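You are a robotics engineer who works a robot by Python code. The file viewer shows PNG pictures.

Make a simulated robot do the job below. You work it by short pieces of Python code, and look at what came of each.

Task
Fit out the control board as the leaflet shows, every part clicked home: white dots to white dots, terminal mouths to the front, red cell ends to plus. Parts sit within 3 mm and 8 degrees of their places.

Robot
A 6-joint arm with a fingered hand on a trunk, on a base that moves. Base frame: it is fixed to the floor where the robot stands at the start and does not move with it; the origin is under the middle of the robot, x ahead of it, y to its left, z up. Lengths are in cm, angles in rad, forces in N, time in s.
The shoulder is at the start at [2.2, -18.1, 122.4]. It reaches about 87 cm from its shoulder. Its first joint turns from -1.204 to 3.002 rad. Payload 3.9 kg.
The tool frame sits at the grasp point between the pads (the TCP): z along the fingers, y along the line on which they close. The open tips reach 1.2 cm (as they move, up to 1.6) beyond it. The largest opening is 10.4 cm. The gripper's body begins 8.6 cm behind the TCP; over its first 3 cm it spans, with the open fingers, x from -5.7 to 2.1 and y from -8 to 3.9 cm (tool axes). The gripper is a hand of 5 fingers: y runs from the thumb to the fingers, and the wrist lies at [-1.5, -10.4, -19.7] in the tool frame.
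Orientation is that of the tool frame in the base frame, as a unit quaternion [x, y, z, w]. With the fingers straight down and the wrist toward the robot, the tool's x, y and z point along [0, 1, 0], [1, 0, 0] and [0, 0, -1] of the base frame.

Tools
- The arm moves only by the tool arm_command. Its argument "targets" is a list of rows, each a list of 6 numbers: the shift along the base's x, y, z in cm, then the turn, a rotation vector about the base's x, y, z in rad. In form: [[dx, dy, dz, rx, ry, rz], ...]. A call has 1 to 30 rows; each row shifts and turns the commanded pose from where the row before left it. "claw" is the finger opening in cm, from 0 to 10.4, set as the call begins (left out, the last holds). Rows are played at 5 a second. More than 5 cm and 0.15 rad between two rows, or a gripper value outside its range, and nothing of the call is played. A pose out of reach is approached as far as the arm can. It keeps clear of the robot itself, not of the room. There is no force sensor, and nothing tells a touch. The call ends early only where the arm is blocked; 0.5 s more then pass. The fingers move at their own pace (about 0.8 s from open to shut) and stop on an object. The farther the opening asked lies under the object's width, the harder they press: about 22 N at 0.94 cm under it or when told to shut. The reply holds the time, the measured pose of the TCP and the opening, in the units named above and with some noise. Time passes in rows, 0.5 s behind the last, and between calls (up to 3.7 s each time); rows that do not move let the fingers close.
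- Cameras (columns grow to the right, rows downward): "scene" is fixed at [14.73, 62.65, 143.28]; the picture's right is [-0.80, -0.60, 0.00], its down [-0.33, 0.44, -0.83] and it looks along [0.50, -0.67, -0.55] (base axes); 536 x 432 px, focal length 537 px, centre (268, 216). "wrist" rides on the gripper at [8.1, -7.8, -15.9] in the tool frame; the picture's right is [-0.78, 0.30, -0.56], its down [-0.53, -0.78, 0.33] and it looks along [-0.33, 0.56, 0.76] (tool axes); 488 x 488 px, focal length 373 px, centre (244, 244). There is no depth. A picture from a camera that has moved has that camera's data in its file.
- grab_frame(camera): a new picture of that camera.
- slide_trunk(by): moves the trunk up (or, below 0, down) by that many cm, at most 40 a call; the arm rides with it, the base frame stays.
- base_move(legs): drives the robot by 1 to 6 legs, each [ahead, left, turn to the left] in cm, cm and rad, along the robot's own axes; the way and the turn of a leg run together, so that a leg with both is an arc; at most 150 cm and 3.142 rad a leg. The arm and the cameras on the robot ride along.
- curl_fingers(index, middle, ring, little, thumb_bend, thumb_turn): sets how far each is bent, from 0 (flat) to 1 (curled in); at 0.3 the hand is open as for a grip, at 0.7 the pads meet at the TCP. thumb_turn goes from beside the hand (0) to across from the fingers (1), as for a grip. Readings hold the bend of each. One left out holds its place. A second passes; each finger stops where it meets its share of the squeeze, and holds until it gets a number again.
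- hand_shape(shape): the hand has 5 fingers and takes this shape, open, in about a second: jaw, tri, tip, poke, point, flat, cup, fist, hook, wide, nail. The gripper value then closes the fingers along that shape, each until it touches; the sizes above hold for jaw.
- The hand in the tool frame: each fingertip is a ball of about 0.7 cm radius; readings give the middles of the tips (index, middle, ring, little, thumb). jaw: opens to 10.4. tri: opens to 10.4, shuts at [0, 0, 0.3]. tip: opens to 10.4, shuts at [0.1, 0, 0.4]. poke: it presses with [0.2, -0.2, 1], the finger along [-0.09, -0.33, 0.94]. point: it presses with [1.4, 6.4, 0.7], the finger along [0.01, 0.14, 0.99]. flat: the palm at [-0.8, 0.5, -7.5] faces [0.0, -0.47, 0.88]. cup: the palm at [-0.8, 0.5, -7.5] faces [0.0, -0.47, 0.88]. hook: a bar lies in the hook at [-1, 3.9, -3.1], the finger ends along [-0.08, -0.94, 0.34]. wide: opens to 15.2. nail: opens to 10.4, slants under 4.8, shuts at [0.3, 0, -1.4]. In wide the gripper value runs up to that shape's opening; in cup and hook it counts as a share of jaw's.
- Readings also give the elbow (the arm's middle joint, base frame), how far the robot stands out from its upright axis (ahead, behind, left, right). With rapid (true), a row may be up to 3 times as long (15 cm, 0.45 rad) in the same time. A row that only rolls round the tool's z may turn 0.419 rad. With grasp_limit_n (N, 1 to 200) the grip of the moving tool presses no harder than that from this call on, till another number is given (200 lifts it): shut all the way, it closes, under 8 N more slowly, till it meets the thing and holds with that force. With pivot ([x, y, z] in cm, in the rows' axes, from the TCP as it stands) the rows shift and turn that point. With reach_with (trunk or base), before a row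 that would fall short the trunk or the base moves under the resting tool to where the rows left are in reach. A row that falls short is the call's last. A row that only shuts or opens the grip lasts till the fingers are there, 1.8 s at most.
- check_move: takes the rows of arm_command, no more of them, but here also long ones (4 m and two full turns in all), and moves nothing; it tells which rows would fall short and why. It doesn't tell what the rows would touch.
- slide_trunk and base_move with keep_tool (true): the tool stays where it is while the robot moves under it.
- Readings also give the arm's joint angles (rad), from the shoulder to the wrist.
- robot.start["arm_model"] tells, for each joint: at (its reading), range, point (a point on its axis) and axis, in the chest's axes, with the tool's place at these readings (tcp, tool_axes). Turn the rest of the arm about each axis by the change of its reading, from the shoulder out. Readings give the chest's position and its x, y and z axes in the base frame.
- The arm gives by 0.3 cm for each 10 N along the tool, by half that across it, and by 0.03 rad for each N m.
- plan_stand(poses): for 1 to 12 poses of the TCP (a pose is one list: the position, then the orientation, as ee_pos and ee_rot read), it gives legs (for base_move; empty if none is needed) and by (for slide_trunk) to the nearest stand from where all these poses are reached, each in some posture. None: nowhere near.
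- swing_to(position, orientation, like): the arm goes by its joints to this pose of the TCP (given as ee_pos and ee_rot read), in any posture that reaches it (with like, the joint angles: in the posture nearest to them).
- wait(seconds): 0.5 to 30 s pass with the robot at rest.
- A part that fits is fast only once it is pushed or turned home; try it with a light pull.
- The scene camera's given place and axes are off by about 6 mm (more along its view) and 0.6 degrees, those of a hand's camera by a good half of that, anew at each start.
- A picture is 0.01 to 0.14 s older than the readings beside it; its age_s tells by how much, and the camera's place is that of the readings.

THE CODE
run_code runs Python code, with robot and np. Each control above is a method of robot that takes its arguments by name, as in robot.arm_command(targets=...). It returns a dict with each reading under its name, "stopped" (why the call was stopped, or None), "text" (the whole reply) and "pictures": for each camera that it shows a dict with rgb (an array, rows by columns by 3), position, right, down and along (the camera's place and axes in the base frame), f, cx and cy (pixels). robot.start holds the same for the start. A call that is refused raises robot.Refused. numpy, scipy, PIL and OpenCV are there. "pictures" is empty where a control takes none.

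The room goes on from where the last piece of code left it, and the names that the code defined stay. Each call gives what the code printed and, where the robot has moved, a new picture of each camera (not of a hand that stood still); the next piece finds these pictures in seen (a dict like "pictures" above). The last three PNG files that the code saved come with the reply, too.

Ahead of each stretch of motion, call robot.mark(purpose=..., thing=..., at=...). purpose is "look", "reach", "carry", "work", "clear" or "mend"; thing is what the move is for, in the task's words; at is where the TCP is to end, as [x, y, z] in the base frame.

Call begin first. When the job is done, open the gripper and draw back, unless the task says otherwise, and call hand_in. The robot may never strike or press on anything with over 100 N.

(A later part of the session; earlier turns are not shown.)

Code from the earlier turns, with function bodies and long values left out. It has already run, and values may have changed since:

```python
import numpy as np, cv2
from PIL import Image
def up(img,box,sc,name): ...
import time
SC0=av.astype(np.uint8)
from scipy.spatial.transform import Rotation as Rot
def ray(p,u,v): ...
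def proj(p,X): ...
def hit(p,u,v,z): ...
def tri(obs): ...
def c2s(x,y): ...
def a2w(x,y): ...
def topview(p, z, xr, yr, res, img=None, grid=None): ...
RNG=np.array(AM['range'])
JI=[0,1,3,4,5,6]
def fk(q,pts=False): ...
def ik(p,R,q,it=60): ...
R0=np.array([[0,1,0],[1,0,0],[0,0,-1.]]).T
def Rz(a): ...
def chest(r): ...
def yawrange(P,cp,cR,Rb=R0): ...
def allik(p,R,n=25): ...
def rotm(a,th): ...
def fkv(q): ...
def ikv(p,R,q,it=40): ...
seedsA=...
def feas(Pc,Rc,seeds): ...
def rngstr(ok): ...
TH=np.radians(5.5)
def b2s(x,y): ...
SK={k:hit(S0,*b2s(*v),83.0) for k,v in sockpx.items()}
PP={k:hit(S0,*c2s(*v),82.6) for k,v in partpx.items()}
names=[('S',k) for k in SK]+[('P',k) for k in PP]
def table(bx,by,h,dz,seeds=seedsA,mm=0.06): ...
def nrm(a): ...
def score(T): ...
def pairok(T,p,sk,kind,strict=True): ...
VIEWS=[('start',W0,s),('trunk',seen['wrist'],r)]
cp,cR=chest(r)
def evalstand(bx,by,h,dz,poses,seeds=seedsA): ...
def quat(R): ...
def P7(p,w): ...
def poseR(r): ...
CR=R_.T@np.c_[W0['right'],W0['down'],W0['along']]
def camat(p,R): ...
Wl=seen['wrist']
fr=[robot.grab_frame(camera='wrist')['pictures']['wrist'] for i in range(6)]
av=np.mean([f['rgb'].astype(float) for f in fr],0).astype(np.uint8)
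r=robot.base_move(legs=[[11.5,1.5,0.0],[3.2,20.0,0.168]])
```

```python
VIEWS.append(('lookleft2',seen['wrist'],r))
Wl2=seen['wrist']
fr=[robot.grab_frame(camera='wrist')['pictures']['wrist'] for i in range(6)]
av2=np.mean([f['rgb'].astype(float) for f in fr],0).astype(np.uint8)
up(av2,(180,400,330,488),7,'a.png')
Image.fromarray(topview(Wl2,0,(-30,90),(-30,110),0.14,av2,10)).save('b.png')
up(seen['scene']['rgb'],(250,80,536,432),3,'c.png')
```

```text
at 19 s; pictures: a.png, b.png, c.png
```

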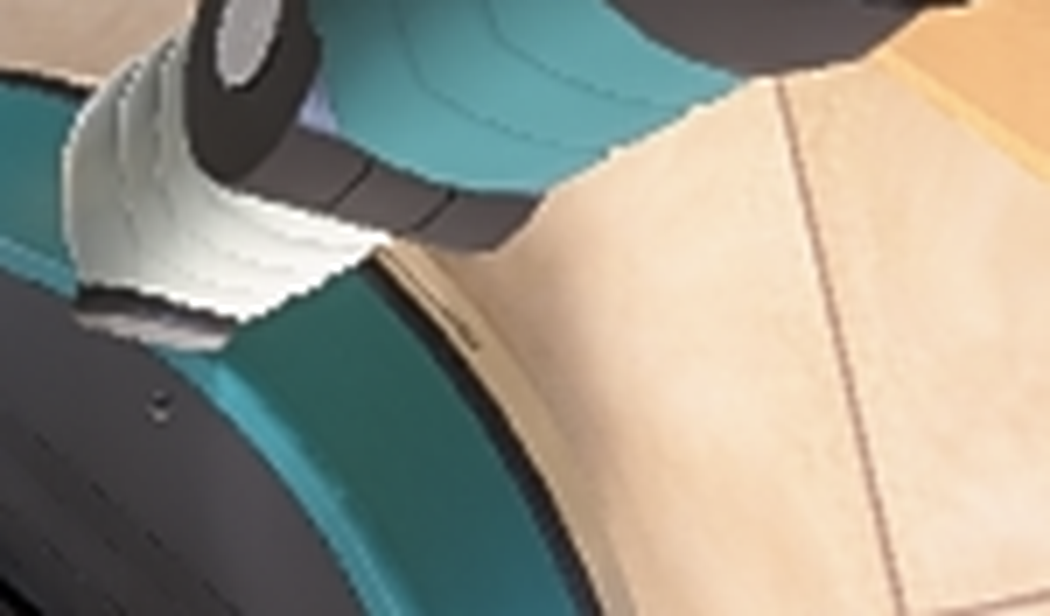

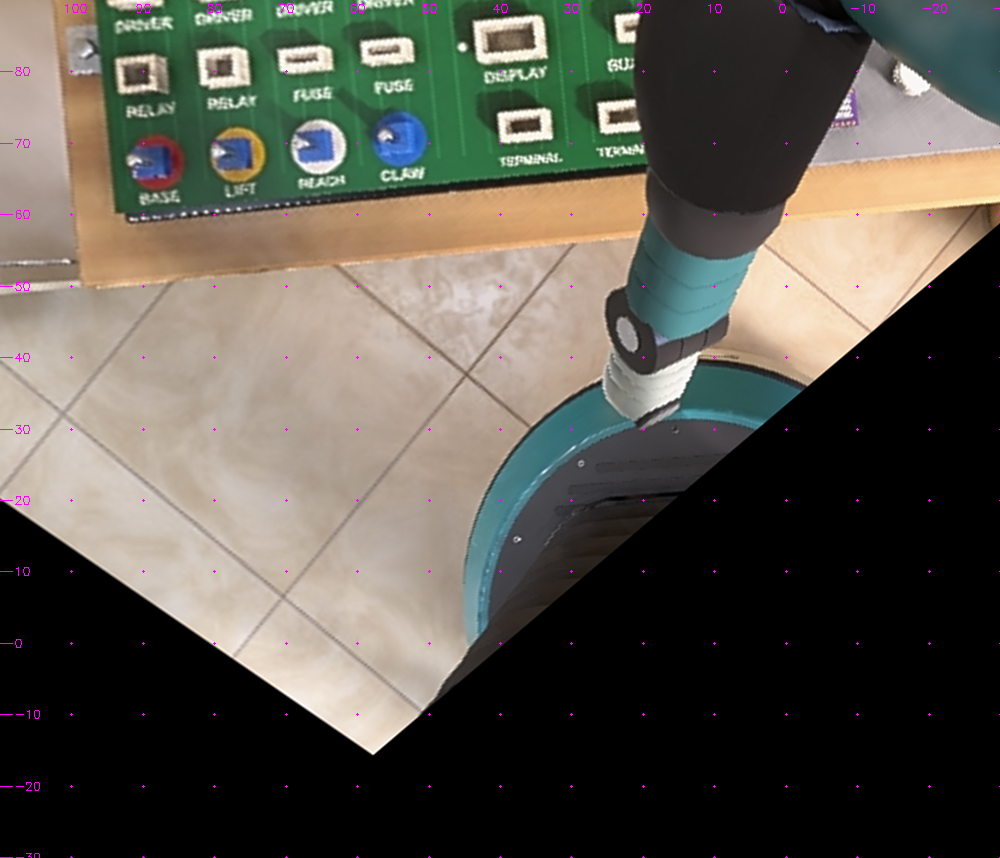

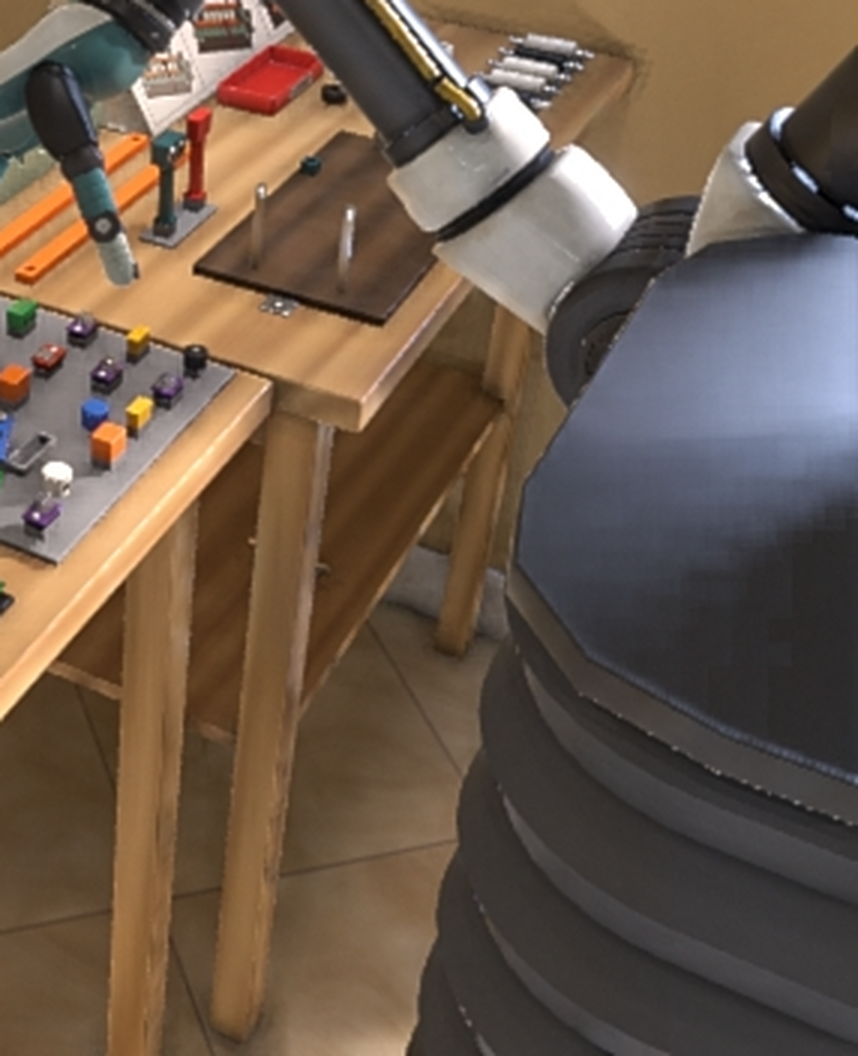

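```python
fr=[robot.grab_frame(camera='scene')['pictures']['scene'] for i in range(4)]
a=np.mean([f['rgb'].astype(float) for f in fr],0)
for nm,(x0,y0,x1,y1) in {'board':(60,240,260,395),'mat':(175,190,330,270),'leaflet':(10,90,150,260),'table2':(320,150,400,220)}.items():
    g0=SC0[y0:y1,x0:x1].mean(2).astype(np.float32);g1=a[y0:y1,x0:x1].mean(2).astype(np.float32)
    print(nm,cv2.phaseCorrelate(g0,g1))
for dz in(0,-5,-10,-15):
  for h in(20,25,30,35,40,45):
    T=table(12.8,11.6,h,dz,seedsA,0.05);print(dz,h,score(T))
```

```text
board ((0.017430527405977614, 0.007462560027434506), 0.9236083025932312)
mat ((0.002113429789474708, -0.005637020785108859), 1.0002254298329354)
leaflet ((0.0002744734653390424, 0.004011470453647803), 0.9984767308021769)
table2 ((0.021216866300733273, 0.12557423858750383), 0.7819667504893408)
0 20 (12, ['dA', 'dB', 'rA', 'rB', 'fA', 'fB', 'kr', 'cB'])
0 25 (15, ['dA', 'rA', 'rB', 'fA', 'cB'])
0 30 (16, ['rA', 'rB', 'buzz', 'cB'])
0 35 (15, ['dB', 'fA', 'fB', 'buzz', 'cB'])
0 40 (13, ['dA', 'dB', 'rB', 'fA', 'fB', 'buzz', 'cB'])
0 45 (10, ['dA', 'dB', 'proc', 'rA', 'rB', 'fA', 'fB', 'buzz', 'tA', 'cB'])
-5 20 (12, ['dA', 'dB', 'rA', 'rB', 'fA', 'fB', 'tA', 'cB'])
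-5 25 (13, ['dA', 'dC', 'rA', 'rB', 'fA', 'buzz', 'cB'])
-5 30 (13, ['dB', 'rA', 'rB', 'fA', 'fB', 'buzz', 'cB'])
-5 35 (13, ['dA', 'dB', 'rB', 'fA', 'fB', 'buzz', 'cB'])
-5 40 (7, ['dA', 'dB', 'dC', 'proc', 'rA', 'rB', 'fA', 'fB', 'buzz', 'disp', 'tA', 'kb', 'cB'])
-5 45 (6, ['dA', 'dB', 'dD', 'proc', 'rA', 'rB', 'fA', 'fB', 'buzz', 'disp', 'tA', 'tB', 'cA', 'cB'])
-10 20 (8, ['dA', 'dB', 'dC', 'dD', 'rA', 'rB', 'fA', 'fB', 'buzz', 'tA', 'kr', 'cB'])
-10 25 (11, ['dA', 'dB', 'dC', 'rA', 'rB', 'fA', 'fB', 'buzz', 'cB'])
-10 30 (10, ['dA', 'dB', 'dC', 'radio', 'rA', 'rB', 'fA', 'fB', 'buzz', 'cB'])
-10 35 (7, ['dA', 'dB', 'radio', 'proc', 'rA', 'rB', 'fA', 'fB', 'buzz', 'disp', 'tA', 'kb', 'cB'])
-10 40 (4, ['dA', 'dB', 'dC', 'dD', 'radio', 'proc', 'rA', 'rB', 'fA', 'fB', 'buzz', 'disp', 'tA', 'tB', 'kb', 'cB'])
-10 45 (2, ['dA', 'dB', 'dC', 'dD', 'radio', 'proc', 'rA', 'rB', 'fA', 'fB', 'buzz', 'disp', 'tA', 'tB', 'kw', 'kb', 'cA', 'cB'])
-15 20 (6, ['dA', 'dB', 'dC', 'dD', 'radio', 'rA', 'rB', 'fA', 'fB', 'buzz', 'tA', 'kr', 'kw', 'cB'])
-15 25 (10, ['dA', 'dB', 'dC', 'radio', 'rA', 'rB', 'fA', 'fB', 'buzz', 'cB'])
-15 30 (9, ['dA', 'dB', 'dC', 'radio', 'rA', 'rB', 'fA', 'fB', 'buzz', 'tA', 'cB'])
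-15 35 (3, ['dA', 'dB', 'dC', 'dD', 'radio', 'proc', 'rA', 'rB', 'fA', 'fB', 'buzz', 'disp', 'tA', 'tB', 'kw', 'kb', 'cB'])
-15 40 (2, ['dA', 'dB', 'dC', 'dD', 'radio', 'proc', 'rA', 'rB', 'fA', 'fB', 'buzz', 'disp', 'tA', 'tB', 'kw', 'kb', 'cA', 'cB'])
-15 45 (2, ['dA', 'dB', 'dC', 'dD', 'radio', 'proc', 'rA', 'rB', 'fA', 'fB', 'buzz', 'disp', 'tA', 'tB', 'kw', 'kb', 'cA', 'cB'])
at 19 s; pictures: none, as the robot has not moved
```

```python
for st in[(12.8,11.6,29),(12.8,11.6,32)]:
    print(st)
    T=table(*st,0,seedsA,0.03)
    poses=[((SK if a=='S' else PP)[k][0],(SK if a=='S' else PP)[k][1],83.5,0) for a,k in names]
    Rb=Rz(np.radians(st[2]));C=Rb@cR;c=np.array([st[0],st[1],0])+Rb@(cp+[0.09,-0.2,0])
    ok,Q=feas(np.array([C.T@(np.array(p[:3])-c) for p in poses]),np.array([C.T@Rz(TH)@R0 for p in poses]),seedsA)
    for n,o,q in zip(names,ok,Q): print(n,o,q[JI],sorted(T[n]))
```

```text
(12.8, 11.6, 29)
('S', 'd1') True [ 0.48 -0.32  0.91 -0.74 -0.91  0.79] [0, 45, 90]
('S', 'd2') True [ 0.41 -0.27  1.06 -0.65 -0.94  0.69] [-45, 0, 45, 90]
('S', 'd3') True [ 0.34 -0.22  1.18 -0.56 -0.97  0.61] [-45, 0, 45, 90]
('S', 'd4') True [ 0.29 -0.16  1.28 -0.47 -1.    0.55] [-45, 0, 45, 90]
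('S', 'proc') True [ 0.22 -0.04  1.4  -0.32 -1.03  0.49] [-45, 0, 45, 90]
('S', 'radio') True [ 0.15  0.09  1.49 -0.18 -1.05  0.47] [-90, -45, 0, 45, 90]
('S', 'r1') True [ 0.34 -0.39  1.08 -0.79 -0.95  0.75] [45, 90]
('S', 'r2') True [ 0.28 -0.34  1.22 -0.7  -0.97  0.65] [45, 90]
('S', 'f1') True [ 0.22 -0.28  1.33 -0.61 -1.    0.58] [-45, 0, 45, 90]
('S', 'f2') True [ 0.18 -0.21  1.42 -0.52 -1.03  0.52] [-90, -45, 0, 45, 90]
('S', 'disp') True [ 0.11 -0.08  1.54 -0.36 -1.06  0.48] [-90, -45, 0, 45, 90]
('S', 'buzz') True [ 0.04  0.05  1.63 -0.22 -1.07  0.47] [-90, -45, 0, 45, 90]
('S', 't1') True [-0.01 -0.14  1.67 -0.41 -1.07  0.45] [-90, -45, 0, 45, 90]
('S', 't2') True [-0.06 -0.01  1.74 -0.28 -1.08  0.46] [-90, -45, 0, 45, 90]
('S', 'kr') False [0. 0. 0. 0. 0. 0.] [45, 90]
('S', 'ky') True [ 0.17 -0.4   1.34 -0.75 -0.97  0.61] [45, 90]
('S', 'kw') True [ 0.12 -0.34  1.45 -0.65 -1.    0.54] [-90, 45, 90]
('S', 'kb') True [ 0.07 -0.27  1.54 -0.55 -1.03  0.49] [-90, -45, 0, 45, 90]
('S', 'c1') True [ 0.51 -0.18  0.93 -0.55 -0.9   0.68] [0, 45]
('S', 'c2') True [ 0.35 -0.01  1.21 -0.3  -0.98  0.5 ] [-45, 0, 45, 90]
('P', 'dA') True [-0.17  0.83  1.39  0.59 -0.68  0.43] [-90, -45, 0, 45]
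('P', 'dB') True [-0.34  0.8   1.62  0.38 -0.71  0.69] [-90, -45, 0, 45, 90]
('P', 'dC') True [-0.56  0.89  1.72  0.26 -0.62  0.93] [-90, -45, 0, 90]
('P', 'dD') True [-0.22  0.3   1.84 -0.04 -1.04  0.57] [-90, -45, 0, 45, 90]
('P', 'radio') True [-0.12  0.74  1.45  0.47 -0.76  0.47] [-90, -45, 0, 45]
('P', 'proc') True [-0.08  0.48  1.62  0.16 -0.96  0.54] [-90, -45, 0, 45, 90]
('P', 'rA') True [-0.05  0.64  1.47  0.37 -0.84  0.47] [-90, -45, 0, 45]
('P', 'rB') True [-0.38  0.65  1.79  0.18 -0.85  0.75] [-90, -45, 0, 45, 90]
('P', 'fA') True [-0.38  0.93  1.5   0.56 -0.57  0.61] [-90, -45, 0, 45]
('P', 'fB') True [-0.47  0.79  1.75  0.25 -0.72  0.83] [-90, -45, 0, 45, 90]
('P', 'buzz') True [-0.64  1.02  1.62  0.33 -0.45  0.99] [-90, -45, 45, 90]
('P', 'disp') True [ 0.13  0.61  1.27  0.42 -0.83  0.32] [-90, -45, 0, 45]
('P', 'tA') True [ 0.14  0.74  1.11  0.66 -0.73  0.15] [-45, 0]
('P', 'tB') True [-0.08  0.35  1.68  0.04 -1.02  0.53] [-90, -45, 0, 45, 90]
('P', 'kr') True [ 0.41  0.66  0.83  0.64 -0.72 -0.04] [-45, 0]
('P', 'ky') True [ 0.33  0.41  1.14  0.2  -0.88  0.32] [-45, 0, 45]
('P', 'kw') True [-0.25  0.46  1.8   0.08 -0.97  0.63] [-90, -45, 0, 45, 90]
('P', 'kb') True [-0.33  0.71  1.7   0.27 -0.8   0.71] [-90, -45, 0, 45, 90]
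('P', 'cA') True [ 0.17  0.4   1.37  0.15 -0.95  0.41] [-90, -45, 0, 45]
('P', 'cB') True [ 0.32  0.52  1.09  0.35 -0.83  0.24] [-45, 0, 45]
(12.8, 11.6, 32)
('S', 'd1') True [ 0.45 -0.28  0.97 -0.7  -0.94  0.79] [0, 45, 90]
('S', 'd2') True [ 0.38 -0.23  1.11 -0.62 -0.97  0.7 ] [-45, 0, 45, 90]
('S', 'd3') True [ 0.32 -0.17  1.23 -0.53 -1.    0.63] [-45, 0, 45, 90]
('S', 'd4') True [ 0.26 -0.11  1.33 -0.44 -1.03  0.58] [-45, 0, 45, 90]
('S', 'proc') True [ 0.18  0.02  1.44 -0.3  -1.05  0.54] [-90, -45, 0, 45, 90]
('S', 'radio') True [ 0.1   0.15  1.53 -0.16 -1.06  0.53] [-90, -45, 0, 45, 90]
('S', 'r1') True [ 0.32 -0.35  1.14 -0.76 -0.97  0.76] [45, 90]
('S', 'r2') True [ 0.26 -0.3   1.26 -0.67 -1.    0.67] [-45, 0, 45, 90]
('S', 'f1') True [ 0.2  -0.24  1.37 -0.58 -1.03  0.61] [-45, 0, 45, 90]
('S', 'f2') True [ 0.15 -0.17  1.47 -0.49 -1.05  0.56] [-90, -45, 0, 45, 90]
('S', 'disp') True [ 0.07 -0.03  1.58 -0.34 -1.08  0.53] [-90, -45, 0, 45, 90]
('S', 'buzz') True [-0.01  0.11  1.66 -0.2  -1.08  0.54] [-90, -45, 0, 45, 90]
('S', 't1') True [-0.04 -0.09  1.7  -0.39 -1.09  0.51] [-90, -45, 0, 45, 90]
('S', 't2') True [-0.11  0.05  1.77 -0.27 -1.09  0.53] [-90, -45, 0, 45, 90]
('S', 'kr') False [0. 0. 0. 0. 0. 0.] [45, 90]
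('S', 'ky') True [ 0.15 -0.36  1.39 -0.72 -1.    0.64] [45, 90]
('S', 'kw') True [ 0.1  -0.3   1.49 -0.63 -1.03  0.57] [-90, 0, 45, 90]
('S', 'kb') True [ 0.05 -0.22  1.58 -0.53 -1.06  0.53] [-90, -45, 0, 45, 90]
('S', 'c1') True [ 0.47 -0.14  1.   -0.52 -0.94  0.69] [0, 45]
('S', 'c2') True [ 0.31  0.04  1.27 -0.27 -1.    0.54] [-45, 0, 45, 90]
('P', 'dA') True [-0.29  0.9   1.42  0.59 -0.6   0.57] [-90, -45, 0, 45]
('P', 'dB') True [-0.46  0.89  1.63  0.34 -0.64  0.86] [-90, -45, 0, 45, 90]
('P', 'dC') True [-0.69  0.98  1.71  0.15 -0.53  1.18] [-90, -45, 90]
('P', 'dD') True [-0.29  0.36  1.86 -0.04 -1.02  0.68] [-90, -45, 0, 45, 90]
('P', 'radio') True [-0.23  0.81  1.48  0.47 -0.7   0.6 ] [-90, -45, 0, 45]
('P', 'proc') True [-0.16  0.55  1.65  0.18 -0.93  0.65] [-90, -45, 0, 45, 90]
('P', 'rA') True [-0.15  0.72  1.5   0.38 -0.79  0.59] [-90, -45, 0, 45]
('P', 'rB') True [-0.48  0.73  1.81  0.15 -0.8   0.9 ] [-90, -45, 0, 45, 90]
('P', 'fA') True [-0.52  1.01  1.5   0.5  -0.47  0.81] [-90, -45, 0, 45]
('P', 'fB') True [-0.59  0.88  1.76  0.18 -0.65  1.03] [-90, -45, 0, 90]
('P', 'buzz') True [-0.79  1.1   1.59  0.11 -0.34  1.35] [-90, -45, 90]
('P', 'disp') True [ 0.03  0.68  1.31  0.45 -0.79  0.41] [-90, -45, 0, 45]
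('P', 'tA') True [ 0.03  0.81  1.16  0.7  -0.68  0.24] [-90, -45, 0]
('P', 'tB') True [-0.15  0.43  1.71  0.06 -1.    0.63] [-90, -45, 0, 45, 90]
('P', 'kr') True [ 0.3   0.73  0.89  0.69 -0.71  0.03] [-45, 0]
('P', 'ky') True [ 0.26  0.47  1.19  0.23 -0.88  0.38] [-45, 0, 45]
('P', 'kw') True [-0.33  0.53  1.82  0.08 -0.94  0.75] [-90, -45, 0, 45, 90]
('P', 'kb') True [-0.44  0.79  1.72  0.24 -0.74  0.86] [-90, -45, 0, 45, 90]
('P', 'cA') True [ 0.1   0.46  1.41  0.17 -0.94  0.49] [-90, -45, 0, 45]
('P', 'cB') True [ 0.23  0.58  1.14  0.38 -0.82  0.32] [-45, 0, 45]
at 19 s; pictures: none, as the robot has not moved
```

```python
r=robot.base_move(legs=[[0,0,0.458]])
print(r['text'])
```

```text
time_s: 21.0
ee_pos: [55.62, 27.73, 102.89]
ee_rot: [0.36, 0.865, 0.017, -0.35]
width: 10.37
shape: jaw
bend: [0.3, 0.3, 0.3, 0.3, 0.3, 0.97]
fingertips: [[0.59, 5.85, 0.34], [-1.14, 5.91, 0.42], [-2.81, 5.86, 0.02], [-4.28, 5.71, -1.9], [-0.08, -5.91, 0.23]]
joint angles: [0.349, 0.017, 0.0, 1.946, 0.719, -1.859, 0.353]
elbow: [35.42, 3.48, 104.68]
trunk travel left (down, up): [-44.9, 0.8]
robot x, y, heading: [13.17, 11.61, 0.548]
stands out: [53.6, 31.6, 28.4, 29.1]
chest position: [10.57, 9.8, 134.46]
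chest axes: [[0.8542, 0.52, -0.0011], [-0.5199, 0.8542, 0.002], [0.002, -0.0012, 1.0]]
at 21 s; pictures: scene, wrist
```

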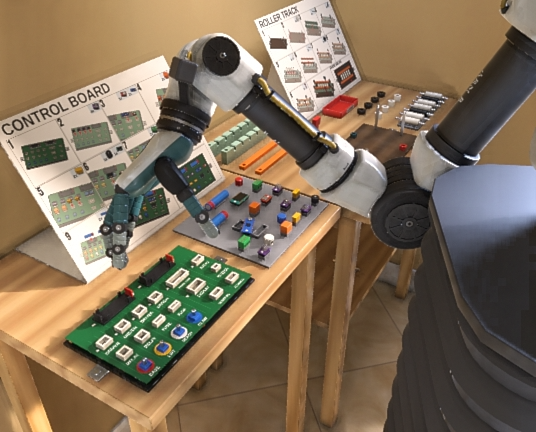

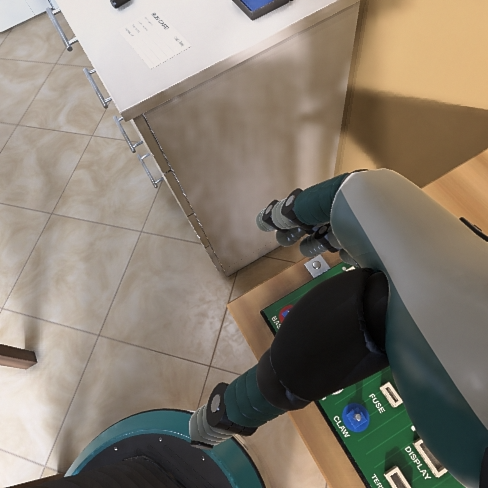

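```python
VIEWS.append(('turned',seen['wrist'],r))
fr=[robot.grab_frame(camera='wrist') for i in range(5)]
np.set_printoptions(precision=3,suppress=True,linewidth=170)
for f in fr: w=f['pictures']['wrist'];print(w['position'],w['along'],w['right'],w['age_s'])
print(fr[0]['taken'])
print(seen['wrist']['position'],seen['wrist']['along'])
print(r['ee_pos'],r['ee_rot'])
for n,w,rr in VIEWS:
    p_,R_=poseR(rr);c_,C_=chest(rr);pf,Rf=fk(np.array(rr['joint angles']))
    print(n,R_.T@(w['position']-p_),Rot.from_matrix(R_.T@np.c_[w['right'],w['down'],w['along']]@CR.T).as_rotvec(),'fk',c_+C_@pf-p_)
print(hit(seen['wrist'],35,360,0))
```

```text
[ 56.22  22.48 121.6 ] [ 0.067  0.421 -0.905] [ 0.904 -0.409 -0.124] 0.026
[ 56.22  22.48 121.6 ] [ 0.067  0.421 -0.905] [ 0.904 -0.409 -0.124] 0.026
[ 56.22  22.48 121.6 ] [ 0.067  0.421 -0.905] [ 0.904 -0.409 -0.124] 0.026
[ 56.22  22.48 121.6 ] [ 0.067  0.421 -0.905] [ 0.904 -0.409 -0.124] 0.026
[ 56.22  22.48 121.6 ] [ 0.067  0.421 -0.905] [ 0.904 -0.409 -0.124] 0.026

[ 56.22  22.48 121.6 ] [ 0.067  0.421 -0.905]
[55.62, 27.73, 102.89] [0.36, 0.865, 0.017, -0.35]
start [  8.113  -7.831 -15.757] [ 0. -0. -0.] fk [-0.162  0.2    0.132]
trunk [  8.286  -7.773 -15.835] [-0.001 -0.    -0.001] fk [-0.018  0.451  0.32 ]
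base1 [  8.099  -7.727 -15.735] [-0.001 -0.001  0.002] fk [0.021 0.353 0.268]
lookleft [  7.941  -7.85  -15.753] [-0.001 -0.001  0.   ] fk [-0.064  0.269  0.18 ]
lookleft2 [  8.182  -7.823 -15.754] [-0.001 -0.003  0.001] fk [-0.257  0.25   0.119]
turned [  8.048  -7.669 -15.95 ] [ 0.001 -0.003 -0.001] fk [-0.191  0.279  0.109]
[-15.996  72.867   0.   ]
at 21 s; pictures: none, as the robot has not moved
```

```python
CT=np.mean([poseR(rr)[1].T@(w['position']-poseR(rr)[0]) for n,w,rr in VIEWS],0)
CR=Rot.from_matrix([poseR(rr)[1].T@np.c_[w['right'],w['down'],w['along']] for n,w,rr in VIEWS]).mean().as_matrix()
def campose(w):
    M=np.c_[w['right'],w['down'],w['along']];u_,_,vt_=np.linalg.svd(M);return np.array(w['position'],float),u_@vt_
def toolof(w):
    c,M=campose(w);R=M@CR.T;return c-R@CT,R
def shot(n=4,cam='wrist'):
    fr=[robot.grab_frame(camera=cam)['pictures'][cam] for i in range(n)]
    w=dict(fr[-1]);w['rgb']=np.clip(np.mean([f['rgb'].astype(float) for f in fr],0)+0.5,0,255).astype(np.uint8);return w
def RY(w): return Rz(TH+np.radians(w))@R0
def rows_path(p0,R0_,wps,step=3.5,astep=0.12,ease=True):
    # smooth path through waypoints [(p,R)], corners rounded
    P=[np.array(p0,float)]+[np.array(w[0],float) for w in wps];Rs=[R0_]+[w[1] for w in wps]
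    dense=[];dR=[]
    for i in range(len(wps)):
        rv=Rot.from_matrix(Rs[i+1]@Rs[i].T).as_rotvec()
        c=max(np.linalg.norm(P[i+1]-P[i])/step,np.linalg.norm(rv)/astep,1e-6)
        for t in np.linspace(0,1,40,endpoint=False):
            dense.append((P[i]+(P[i+1]-P[i])*t,Rot.from_rotvec(rv*t).as_matrix()@Rs[i]));dR.append(c/40)
    dense.append((P[-1],Rs[-1]));S=np.r_[0,np.cumsum(dR)];L=S[-1]
    n=max(1,int(np.ceil(L+(1.0 if ease and L>1 else 0))))
    v=np.ones(n)
    if ease and n>2:v[0]=v[-1]=0.5
    ss=np.cumsum(v)/v.sum()*L
    out=[];pp,Rp=P[0],Rs[0]
    for x in ss:
        j=min(np.searchsorted(S,x,side='right')-1,len(S)-2);t=min(1,(x-S[j])/max(S[j+1]-S[j],1e-12))
        p=dense[j][0]*(1-t)+dense[j+1][0]*t
        R=Rot.from_rotvec(Rot.from_matrix(dense[j+1][1]@dense[j][1].T).as_rotvec()*t).as_matrix()@dense[j][1]
        out.append([float(a) for a in np.r_[p-pp,Rot.from_matrix(R@Rp.T).as_rotvec()]]);pp,Rp=p,R
    return out
LOG=[];ST={}
def upd(r,name):
    ST['r']=r;w=shot();ST['w']=w;ST['p'],ST['R']=toolof(w);VIEWS.append((name,w,r))
    yaw=np.degrees(Rot.from_matrix(ST['R']@R0.T).as_rotvec())
    print(name,'#%d'%(len(VIEWS)-1),'t',r['time_s'],'tcp',ST['p'],'ee',r['ee_pos'],'rot',np.round(yaw,2),'w',r['width'],'stop',r['stopped'])
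    return r
def go(wps,name='',claw=None,step=3.5,astep=0.12,check=True,ease=True,extra=0,**kw):
    rows=rows_path(ST['cp'],ST['cR'],wps,step,astep,ease)+[[0.]*6]*extra
    if check:
        c=robot.check_move(targets=rows)
        ST['chk']=c
        if 'short' in c['text'] and 'no row' not in c['text'].lower() and check!='ignore':
            print('CHECK:',c['text'])
            if check is True: raise RuntimeError('check')
    for i in range(0,len(rows),30):
        a=dict(kw)
        if claw is not None:a['claw']=float(claw)
        r=robot.arm_command(targets=rows[i:i+30],**a)
        if r['stopped']:break
    ST['cp'],ST['cR']=np.array(wps[-1][0],float),wps[-1][1]
    upd(r,name)
    if r['stopped']: print(r['text']);ST['cp'],ST['cR']=ST['p'].copy(),ST['R'].copy()
    return r
ST['cp'],ST['cR']=toolof(seen['wrist'])
rows=rows_path(ST['cp'],ST['cR'],[([60,12,95],RY(0))])
c=robot.check_move(targets=rows);print(c)
```

```text
{'stopped': None, 'text': "would fall short: row 7, 8, 9, 10 (row 7: the arm would meet the robot's body; short by 1.6 cm and 0.087 rad; no clear posture reaches the last pose from here; it does with the base 7.1 cm ahead and 7.1 to the left; it does with the tool turned by [-0.017, 0.262, 0.0] rad about the base axes; with reach_with the robot looks for a place from which the rows are in reach)\nfingertips at the last pose, as now bent (base frame): [[65.5, 13.2, 94.7], [65.8, 11.5, 94.6], [65.9, 9.8, 95.0], [65.9, 8.3, 96.9], [53.9, 11.5, 94.8]]", 'would fall short': "row 7, 8, 9, 10 (row 7: the arm would meet the robot's body; short by 1.6 cm and 0.087 rad; no clear posture reaches the last pose from here; it does with the base 7.1 cm ahead and 7.1 to the left; it does with the tool turned by [-0.017, 0.262, 0.0] rad about the base axes; with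 reach_with the robot looks for a place from which the rows are in reach)", 'fingertips at the last pose, as now bent (base frame)': [[65.5, 13.2, 94.7], [65.8, 11.5, 94.6], [65.9, 9.8, 95.0], [65.9, 8.3, 96.9], [53.9, 11.5, 94.8]], 'pictures': {}}
at 21 s; pictures: scene, wrist
```

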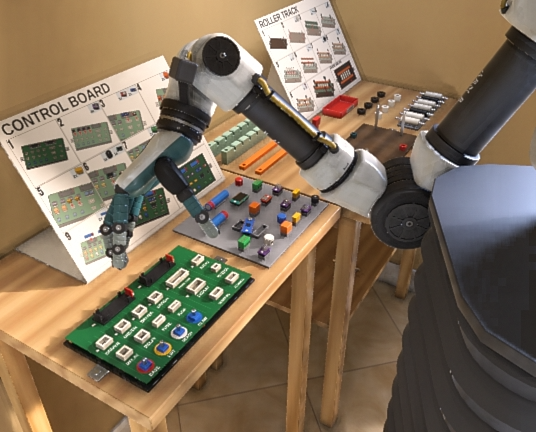

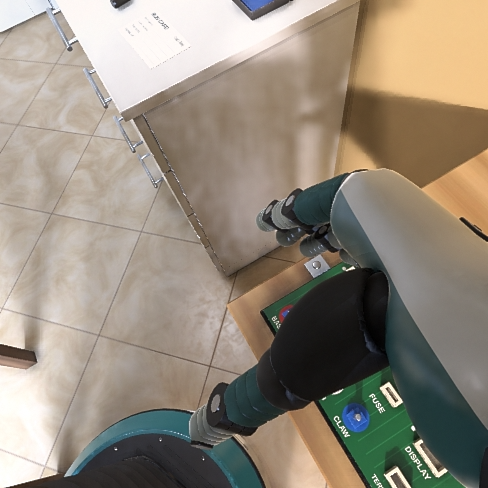

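```python
def longrows(p0,R0_,wps):
    out=[];pp,Rp=np.array(p0,float),R0_
    for p,R in wps:
        out.append([float(a) for a in np.r_[np.array(p)-pp,Rot.from_matrix(R@Rp.T).as_rotvec()]]);pp,Rp=np.array(p,float),R
    return out
def chk(wps):
    c=robot.check_move(targets=longrows(ST['cp'],ST['cR'],wps));return c.get('would fall short')
t0=time.time()
print(robot.check_move(targets=longrows(ST['cp'],ST['cR'],[([68,5,92],RY(10))]))['text'])
for a,k in names:
    P=(SK if a=='S' else PP)[k]
    x=chk([([68,5,92],RY(10)),([P[0],P[1],87],RY(0)),([P[0],P[1],83],RY(0))])
    print(a,k,str(x)[:230])
print(time.time()-t0)
```

```text
every row is in reach
fingertips at the last pose, as now bent (base frame): [[73.3, 7.2, 91.7], [73.8, 5.6, 91.6], [74.3, 4.0, 92.0], [74.5, 2.5, 93.9], [62.2, 3.5, 91.8]]
S d1 row 2, 3 (row 2: the arm would meet the robot's body; short by 11.0 cm and 0.07 rad; another posture of the arm reaches the last pose; with reach_with the robot looks for a place from which the rows are in reach)
S d2 row 2, 3 (row 2: the arm would meet the robot's body; short by 6.9 cm and 0.052 rad; another posture of the arm reaches the last pose; with reach_with the robot looks for a place from which the rows are in reach)
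S d3 row 2, 3 (row 2: the arm would meet the robot's body; short by 2.8 cm and 0.017 rad; no clear posture reaches the last pose from here; it does with the base 7.1 cm ahead and 7.1 to the left; it does with the tool turned by [-0.017
S d4 None
S proc None
S radio None
S r1 row 2, 3 (row 2: the arm would meet the robot's body; short by 12.7 cm and 0.07 rad; another posture of the arm reaches the last pose; with reach_with the robot looks for a place from which the rows are in reach)
S r2 row 2, 3 (row 2: the arm would meet the robot's body; short by 8.9 cm and 0.07 rad; another posture of the arm reaches the last pose; with reach_with the robot looks for a place from which the rows are in reach)
S f1 row 2, 3 (row 2: the arm would meet the robot's body; short by 5.3 cm and 0.035 rad; no clear posture reaches the last pose from here; it does with the base 0.0 cm ahead and 10.0 to the left; it does with the tool turned by [0.175
S f2 row 2, 3 (row 2: the arm would meet the robot's body; short by 1.5 cm and 0.017 rad; no clear posture reaches the last pose from here; it does with the base 0.0 cm ahead and 10.0 to the left; it does with the tool turned by [-0.01
S disp None
S buzz None
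S t1 row 2, 3 (row 2: the arm would meet the robot's body; short by 3.7 cm and 0.052 rad; no clear posture reaches the last pose from here; it does with the base 7.1 cm ahead and 7.1 to the left; it does with the tool turned by [-0.017
S t2 None
S kr row 2, 3 (row 2: the arm would meet the robot's body; short by 16.8 cm and 0.105 rad; no clear posture reaches the last pose from here; it does with the base -7.1 cm ahead and 7.1 to the left; it does with the tool turned by [-0.0
S ky row 2, 3 (row 2: the arm would meet the robot's body; short by 13.6 cm and 0.105 rad; another posture of the arm reaches the last pose; with reach_with the robot looks for a place from which the rows are in reach)
S kw row 2, 3 (row 2: the arm would meet the robot's body; short by 10.4 cm and 0.087 rad; another posture of the arm reaches the last pose; with reach_with the robot looks for a place from which the rows are in reach)
S kb row 2, 3 (row 2: the arm would meet the robot's body; short by 7.5 cm and 0.07 rad; no clear posture reaches the last pose from here; it does with the base 0.0 cm ahead and 10.0 to the left; it does with the tool turned by [-0.017
S c1 None
S c2 None
P dA None
P dB None
P dC None
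P dD None
P radio None
P proc None
P rA None
P rB None
P fA None
P fB None
P buzz row 2 (row 2: the arm can't take that pose from this posture; short by 6.3 cm and 0.052 rad; another posture of the arm reaches the last pose; with reach_with the robot looks for a place from which the rows are in reach)
P disp None
P tA None
P tB None
P kr None
P ky None
P kw None
P kb None
P cA None
P cB None
6.0499491691589355
at 21 s; pictures: scene, wrist
```

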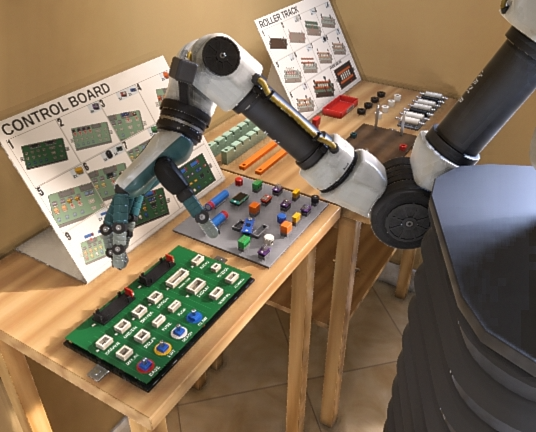

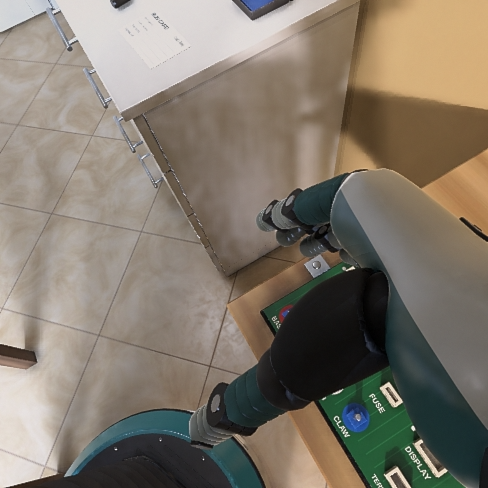

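```python
cpn,cRn=chest(ST.get('r',r))
def qof(p,R,c=None,C=None,seeds=seedsA):
    c=cpn if c is None else c;C=cRn if C is None else C
    ok,Q=feas(np.array([C.T@(np.array(p,float)-c)]),np.array([C.T@R]),seeds);return Q[0] if ok[0] else None
B=[]
for x,z,w in[(60,83,0),(65,83,0),(70,83,0),(75,83,0),(60,92,0),(70,92,0),(55,83,0),(62,83,45),(69,83,45),(62,83,90),(69,83,90),(62,83,-45),(69,83,-45),(62,83,-90),(69,83,-90)]:
    lo,hi=0,45
    for it in range(7):
        m=(lo+hi)/2
        t=chk([([68,5,92],RY(10)),([x,2,z],RY(w)),([x,m,z],RY(w))])
        if t is None:lo=m
        else:hi=m;why=t
    q=qof([x,lo,z],RY(w))
    if q is not None:
        _,_,P,_=fk(q,True);print(x,z,w,'ymax %.1f'%lo,q[JI],'elbow',P[2],why[:60]);B.append(q)
    else: print(x,z,w,lo,None,why[:60])
```

```text
60 83 0 ymax 7.7 [-0.186  0.023  1.834 -0.283 -1.073  0.524] elbow [  0.794 -18.556 -32.894] row 3 (row 3: the arm would meet the robot's body; short by 
65 83 0 ymax 11.2 [-0.001  0.007  1.651 -0.295 -1.073  0.518] elbow [  6.925 -18.029 -32.922] row 3 (row 3: the arm would meet the robot's body; short by 
70 83 0 ymax 23.6 [ 0.33  -0.162  1.199 -0.512 -0.982  0.626] elbow [ 17.383 -12.46  -29.773] row 3 (row 3: the arm would meet the robot's body; short by 
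75 83 0 36.5625 None row 3 (row 3: joint 3 at its end (1 is at the shoulder); sho
60 92 0 ymax 7.7 [-0.134  0.029  2.095 -0.247 -1.375  0.439] elbow [  2.51  -18.769 -33.007] row 3 (row 3: the arm would meet the robot's body; short by 
70 92 0 ymax 21.4 [ 0.327 -0.158  1.523 -0.437 -1.267  0.463] elbow [ 17.279 -12.586 -29.84 ] row 3 (row 3: the arm would meet the robot's body; short by 
55 83 0 ymax 4.6 [-0.369  0.032  1.977 -0.286 -1.037  0.546] elbow [ -5.182 -18.859 -31.752] row 3 (row 3: the arm would meet the robot's body; short by 
62 83 45 ymax 21.4 [ 0.095 -0.062  1.643  0.162 -1.13  -0.371] elbow [ 10.074 -15.735 -32.431] row 3 (row 3: the arm would meet the robot's body; short by 
69 83 45 43.9453125 None row 3 (row 3: the arm is stretched; short by 0.3 cm and 0.0 
62 83 90 ymax 44.6 [ 0.962 -0.254  0.265  0.476 -0.892 -1.176] elbow [ 31.95   -9.438 -15.727] row 3 (row 3: the arm is stretched; short by 0.3 cm and 0.0 
69 83 90 36.5625 None row 3 (row 3: the arm is stretched; short by 0.5 cm and 0.0 
62 83 -45 ymax 2.5 [-0.059  0.026  1.655 -0.589 -1.393  1.287] elbow [  5.011 -18.644 -33.025] row 3 (row 3: the arm would meet the robot's body; short by 
69 83 -45 ymax 17.6 [ 0.374 -0.166  1.082 -0.797 -1.33   1.43 ] elbow [ 18.675 -12.305 -29.131] row 3 (row 3: the arm would meet the robot's body; short by 
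62 83 -90 ymax 11.6 [ 0.338 -0.162  1.15  -0.72  -1.806  2.041] elbow [ 17.613 -12.451 -29.667] row 3 (row 3: the arm would meet the robot's body; short by 
69 83 -90 21.09375 None row 3 (row 3: joint 3 at its end (1 is at the shoulder); sho
at 21 s; pictures: scene, wrist
```

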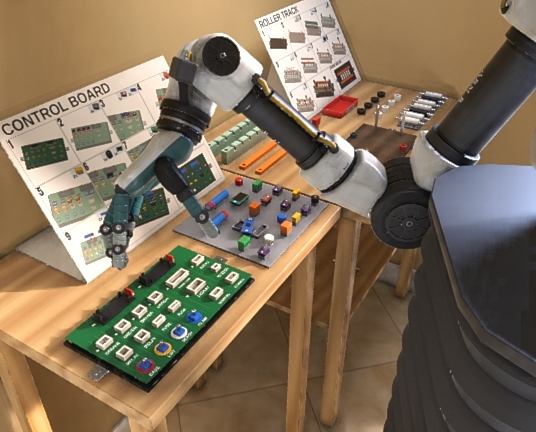

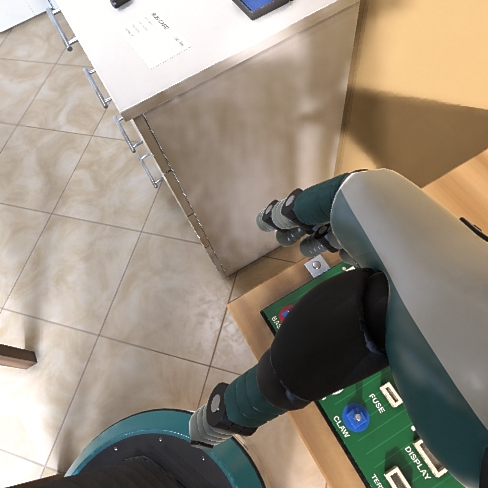

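```python
def q2min(q1): return np.interp(q1,[-0.4,0,0.1,0.3,1.0],[0.035,0.01,-0.06,-0.16,-0.17])
def good(ok,Q,m=0.04):
    mg=np.minimum(Q-RNG[:,0],RNG[:,1]-Q)[:,JI].min(1)
    return ok&(mg>m)&(np.abs(Q[:,5])>0.3)&(Q[:,3]>0.5)&(Q[:,1]>q2min(Q[:,0])+m)
def evalstand(bx,by,h,dz,poses,seeds=seedsA):
    Rb=Rz(h)
    C=Rb@cR;c=np.array([bx,by,0])+Rb@(cp+[0.09,-0.2,dz])
    Pc=np.array([C.T@(np.array(p[:3])-c) for p in poses]);Rc=np.array([C.T@Rz(TH+np.radians(p[3]))@R0 for p in poses])
    ok,Q=feas(Pc,Rc,seeds)
    return good(ok,Q),Q
HS=np.arange(-15,81,5)
def hrange(bx,by,items,dz=0,seeds=seedsA[:2]):
    poses=[(P[0],P[1],z,w) for P,w in items for z in(83,87)]
    return np.array([evalstand(bx,by,np.radians(h),dz,poses,seeds)[0].reshape(-1,2).all(1) for h in HS]).T
def rs(ok,vals=HS):
    out=[];st=None
    for y,o in zip(list(vals)+[999],list(ok)+[False]):
        if o and st is None: st=y
        if not o and st is not None: out.append('%d:%d'%(st,pv));st=None
        pv=y
    return ','.join(out)
items=[((SK if a=='S' else PP)[k],0) for a,k in names]
spots=[(13.2,11.6),(13,22),(13,32),(18,22),(18,32),(18,42),(8,22)]
tabs=[hrange(*b,items) for b in spots]
print(' '*14,' '.join('%-14s'%str(b) for b in spots))
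for i,n in enumerate(names): print('%-14s'%(n[0]+n[1]),' '.join('%-14s'%rs(t[i]) for t in tabs))
```

```text
(13.2, 11.6)   (13, 22)       (13, 32)       (18, 22)       (18, 32)       (18, 42)       (8, 22)       
Sd1            45:80          40:75          30:65          50:80          40:65          25:50          30:75         
Sd2            45:80          35:70          20:60          45:75          30:60          15:45          30:70         
Sd3            40:80          30:65          15:55          40:70          25:55          5:40           25:65         
Sd4            35:75          25:60          10:50          35:65          20:50          -5:35          20:60         
Sproc          30:65          15:55          0:45           25:55          5:40           -10:30         10:55         
Sradio         20:60          5:50           -5:40          10:45          -5:35          -15:25         5:50          
Sr1            55:80          50:80          35:65          55:80          45:70          25:50          35:75         
Sr2            55:80          45:75          30:60          50:80          35:60          20:45          35:70         
Sf1            50:80          40:65          25:55          45:70          30:55          10:40          30:65         
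Sf2            45:75          35:60          15:50          40:65          20:50          0:35           20:60         
Sdisp          40:70          20:55          0:40           30:55          10:40          -10:30         15:55         
Sbuzz          30:60          10:45          -5:35          20:45          -5:30          -15:25         5:50          
St1            45:70          25:55          5:40           30:55          10:40          -10:25         20:55         
St2            35:65          20:45          -5:35          20:45          5:30           -15:20         10:45         
Skr            65:80          55:80          40:65          65:80          45:70          25:50          45:75         
Sky            60:80          50:75          35:60          55:80          40:65          20:45          40:70         
Skw            55:80          40:70          25:55          50:75          30:55          10:35          35:65         
Skb            50:80          35:65          20:45          40:65          25:50          5:30           30:60         
Sc1            35:80          25:65          15:55          35:70          20:55          5:45           25:70         
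Sc2            25:65          15:55          0:45           20:55          5:45           -10:35         10:60         
PdA            -5:35          5:30                          -10:25         10:25                         20:35         
PdB            -10:35         -15:25         0:25           -15:20         -15:20         15:25          0:30          
PdC            -15:30         -15:20         -10:20         -15:15         -15:15         5:20           -10:25        
PdD            20:50          -5:35          -15:25         5:30           -15:20         -15:15         -5:35         
Pradio         -10:40         0:30           15:30          -15:25         0:25                          15:35         
Pproc          0:45           -10:35         -10:30         -10:30         -15:25         -10:20         -5:40         
PrA            -5:40          -5:35          10:30          -15:30         -5:25          15:35          10:40         
PrB            -5:35          -15:25         -15:20         -15:20         -15:15         -15:15         -15:30        
PfA            -15:30         -5:25          25:35          -15:20         5:20                          15:30         
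PfB            -10:30         -15:25         -15:20         -15:20         -15:15         -5:15          -15:30        
Pbuzz          -15:25         -15:20         5:20           -15:15         -10:15                        0:25          
Pdisp          0:45           10:35          25:35          -5:35          5:30                          25:45         
PtA            10:40          25:35                         5:30                                                       
PtB            10:45          -5:35          -15:30         -5:35          -15:25         -15:20         -5:40         
Pkr            20:45          45:45                         20:35                                                      
Pky            10:55          10:45          20:40          -5:40          5:35           20:35          30:50         
Pkw            10:40          -10:30         -15:25         -10:30         -15:20         -15:15         -10:35        
Pkb            -5:35          -15:30         -10:20         -15:25         -15:15         -5:15          -10:30        
PcA            5:50           -5:45          5:35           -10:40         -10:30         0:25           10:45         
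PcB            10:50          15:45          35:40          0:40           15:35                         35:50
at 21 s; pictures: none, as the robot has not moved
```

```python
def go(wps,name='',claw=None,step=3.5,astep=0.12,check=True,ease=True,extra=0,**kw):
    rows=rows_path(ST['cp'],ST['cR'],wps,step,astep,ease)+[[0.]*6]*extra
    assert len(rows)<=30,len(rows)
    if check:
        c=robot.check_move(targets=rows)
        if c.get('would fall short'): raise RuntimeError(c['text'])
    a=dict(kw)
    if claw is not None:a['claw']=float(claw)
    r=robot.arm_command(targets=rows,**a)
    ST['cp'],ST['cR']=np.array(wps[-1][0],float),wps[-1][1]
    upd(r,name)
    if r['stopped']: print(r['text']);ST['cp'],ST['cR']=ST['p'].copy(),ST['R'].copy()
    return r
robot.mark(purpose='reach',thing='driver',at=[74,-20,83])
r=robot.hand_shape(shape='tip');print(r['fingertips'],r['bend'],r['width'])
r=go([([66,14,93],RY(35))],'over board',claw=3.2)
print(r['text'])
up(ST['w']['rgb'],(0,0,488,488),2.4,'a.png')
```

```text
[[-0.03, 5.75, 0.19], [-0.91, -0.38, -4.59], [-2.54, -0.67, -4.88], [-3.76, -0.9, -5.65], [-0.08, -5.91, 0.23]] [0.31, 0.92, 0.91, 0.93, 0.3, 0.97] 9.76
over board #6 t 24.7 tcp [65.833 14.197 93.121] ee [65.75, 14.16, 93.0] rot [ 0.07  0.09 40.42] w 3.2 stop None
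time_s: 24.7
ee_pos: [65.75, 14.16, 93.0]
ee_rot: [0.42, 0.907, 0.001, -0.003]
width: 3.2
shape: tip
bend: [0.57, 0.93, 0.95, 0.96, 0.57, 1.0]
fingertips: [[0.02, 2.21, 0.4], [-0.89, -0.41, -4.7], [-2.48, -0.7, -5.49], [-3.7, -0.83, -6.12], [0.02, -2.39, 0.34]]
joint angles: [0.11, 0.152, 0.0, 1.93, 0.229, -1.393, -0.089]
elbow: [31.54, -4.32, 102.18]
joints allow a turn about the tool's z of: [0.873, -1.571]
trunk travel left (down, up): [-44.9, 0.8]
robot x, y, heading: [13.17, 11.6, 0.548]
stands out: [51.2, 31.6, 28.4, 32.2]
chest position: [10.55, 9.75, 134.46]
chest axes: [[0.8545, 0.5194, -0.0008], [-0.5194, 0.8545, 0.0023], [0.0019, -0.0016, 1.0]]
at 25 s; pictures: scene, wrist, a.png
```

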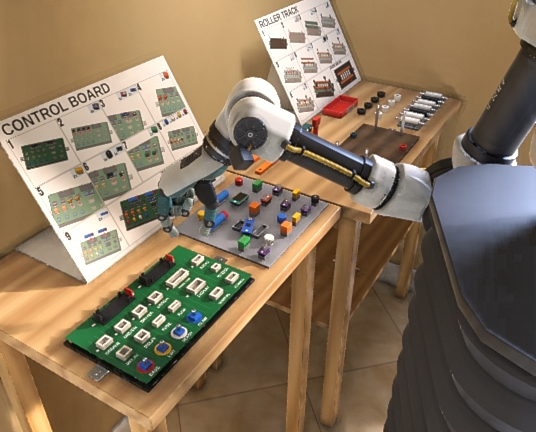

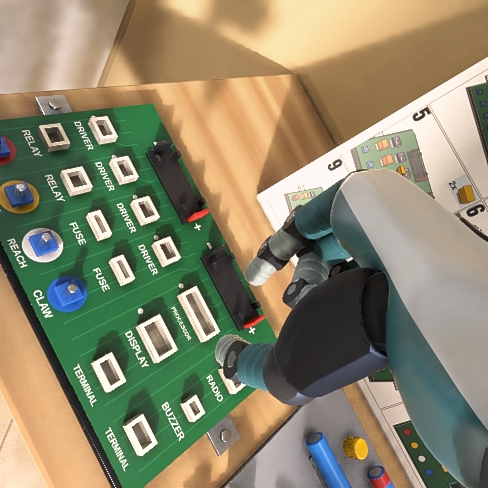

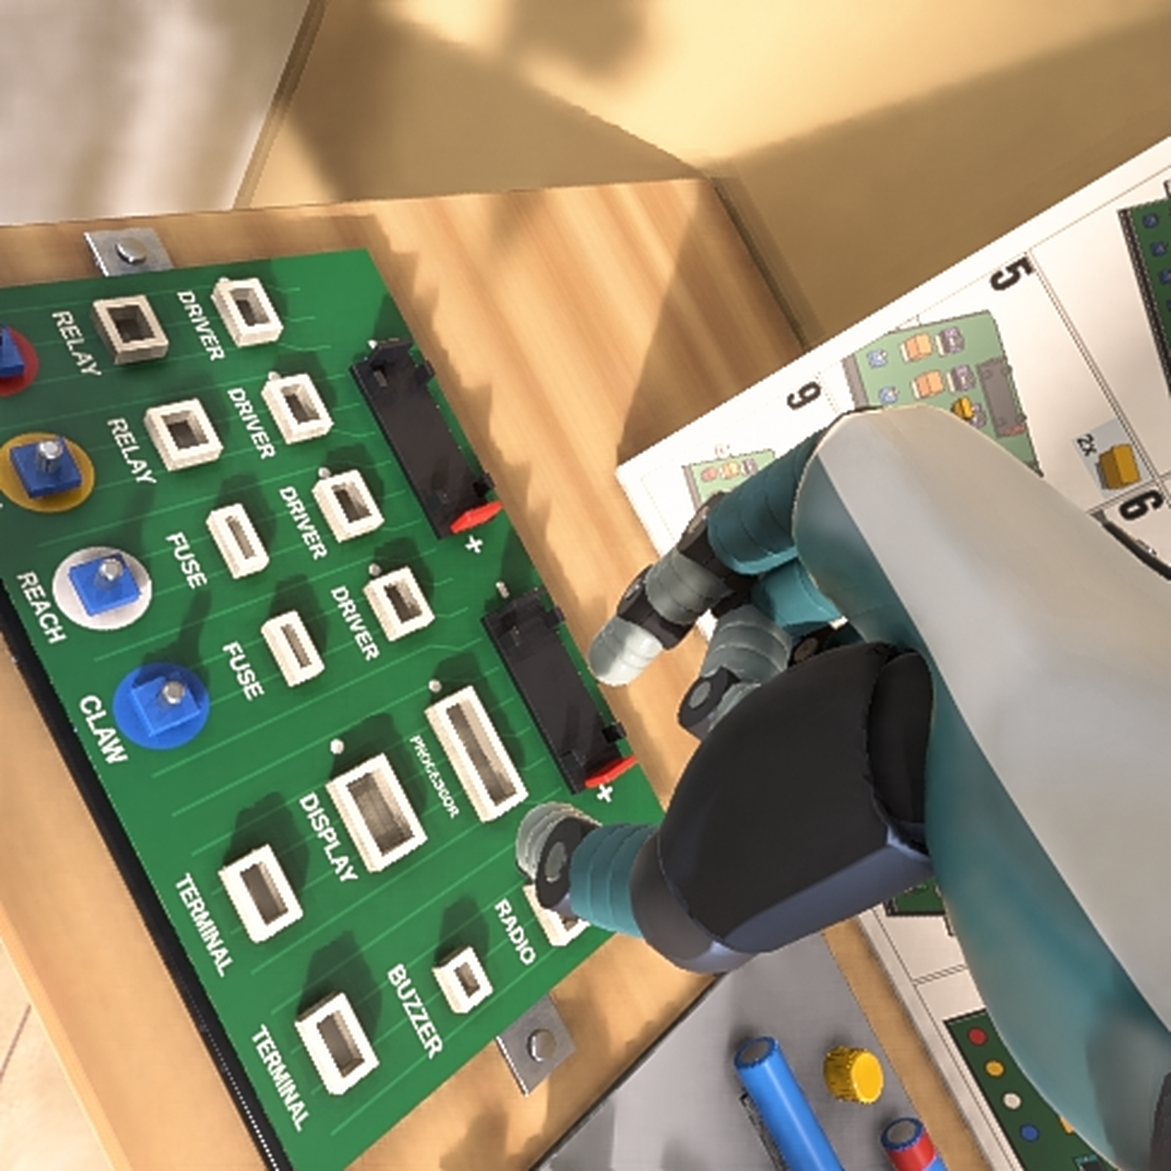

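```python
r=go([([67,-9,93],RY(15))],'mat left')
up(ST['w']['rgb'],(0,0,488,488),2.4,'a.png')
```

```text
Traceback (most recent call last):
  File "code33", line 2, in <module>
    r=go([([67,-9,93],RY(15))],'mat left')
  File "code32", line 7, in go
    if c.get('would fall short'): raise RuntimeError(c['text'])
                                  ^^^^^^^^^^^^^^^^^^^^^^^^^^^^^
RuntimeError: would fall short: row 8 (row 8: the arm can't take that pose from this posture; short by 0.8 cm and 0.017 rad; no clear posture reaches the last pose from here; it does with the base -7.1 cm ahead and 7.1 to the left; it does with the tool turned by [-0.087, 0.244, 0.0] rad about the base axes; with reach_with the robot looks for a place from which the rows are in reach)
fingertips at the last pose, as now bent (base frame): [[69.0, -8.1, 92.6], [66.8, -9.9, 97.7], [67.1, -11.5, 98.5], [67.4, -12.7, 99.1], [64.6, -9.8, 92.7]]
at 25 s; pictures: scene, wrist
```

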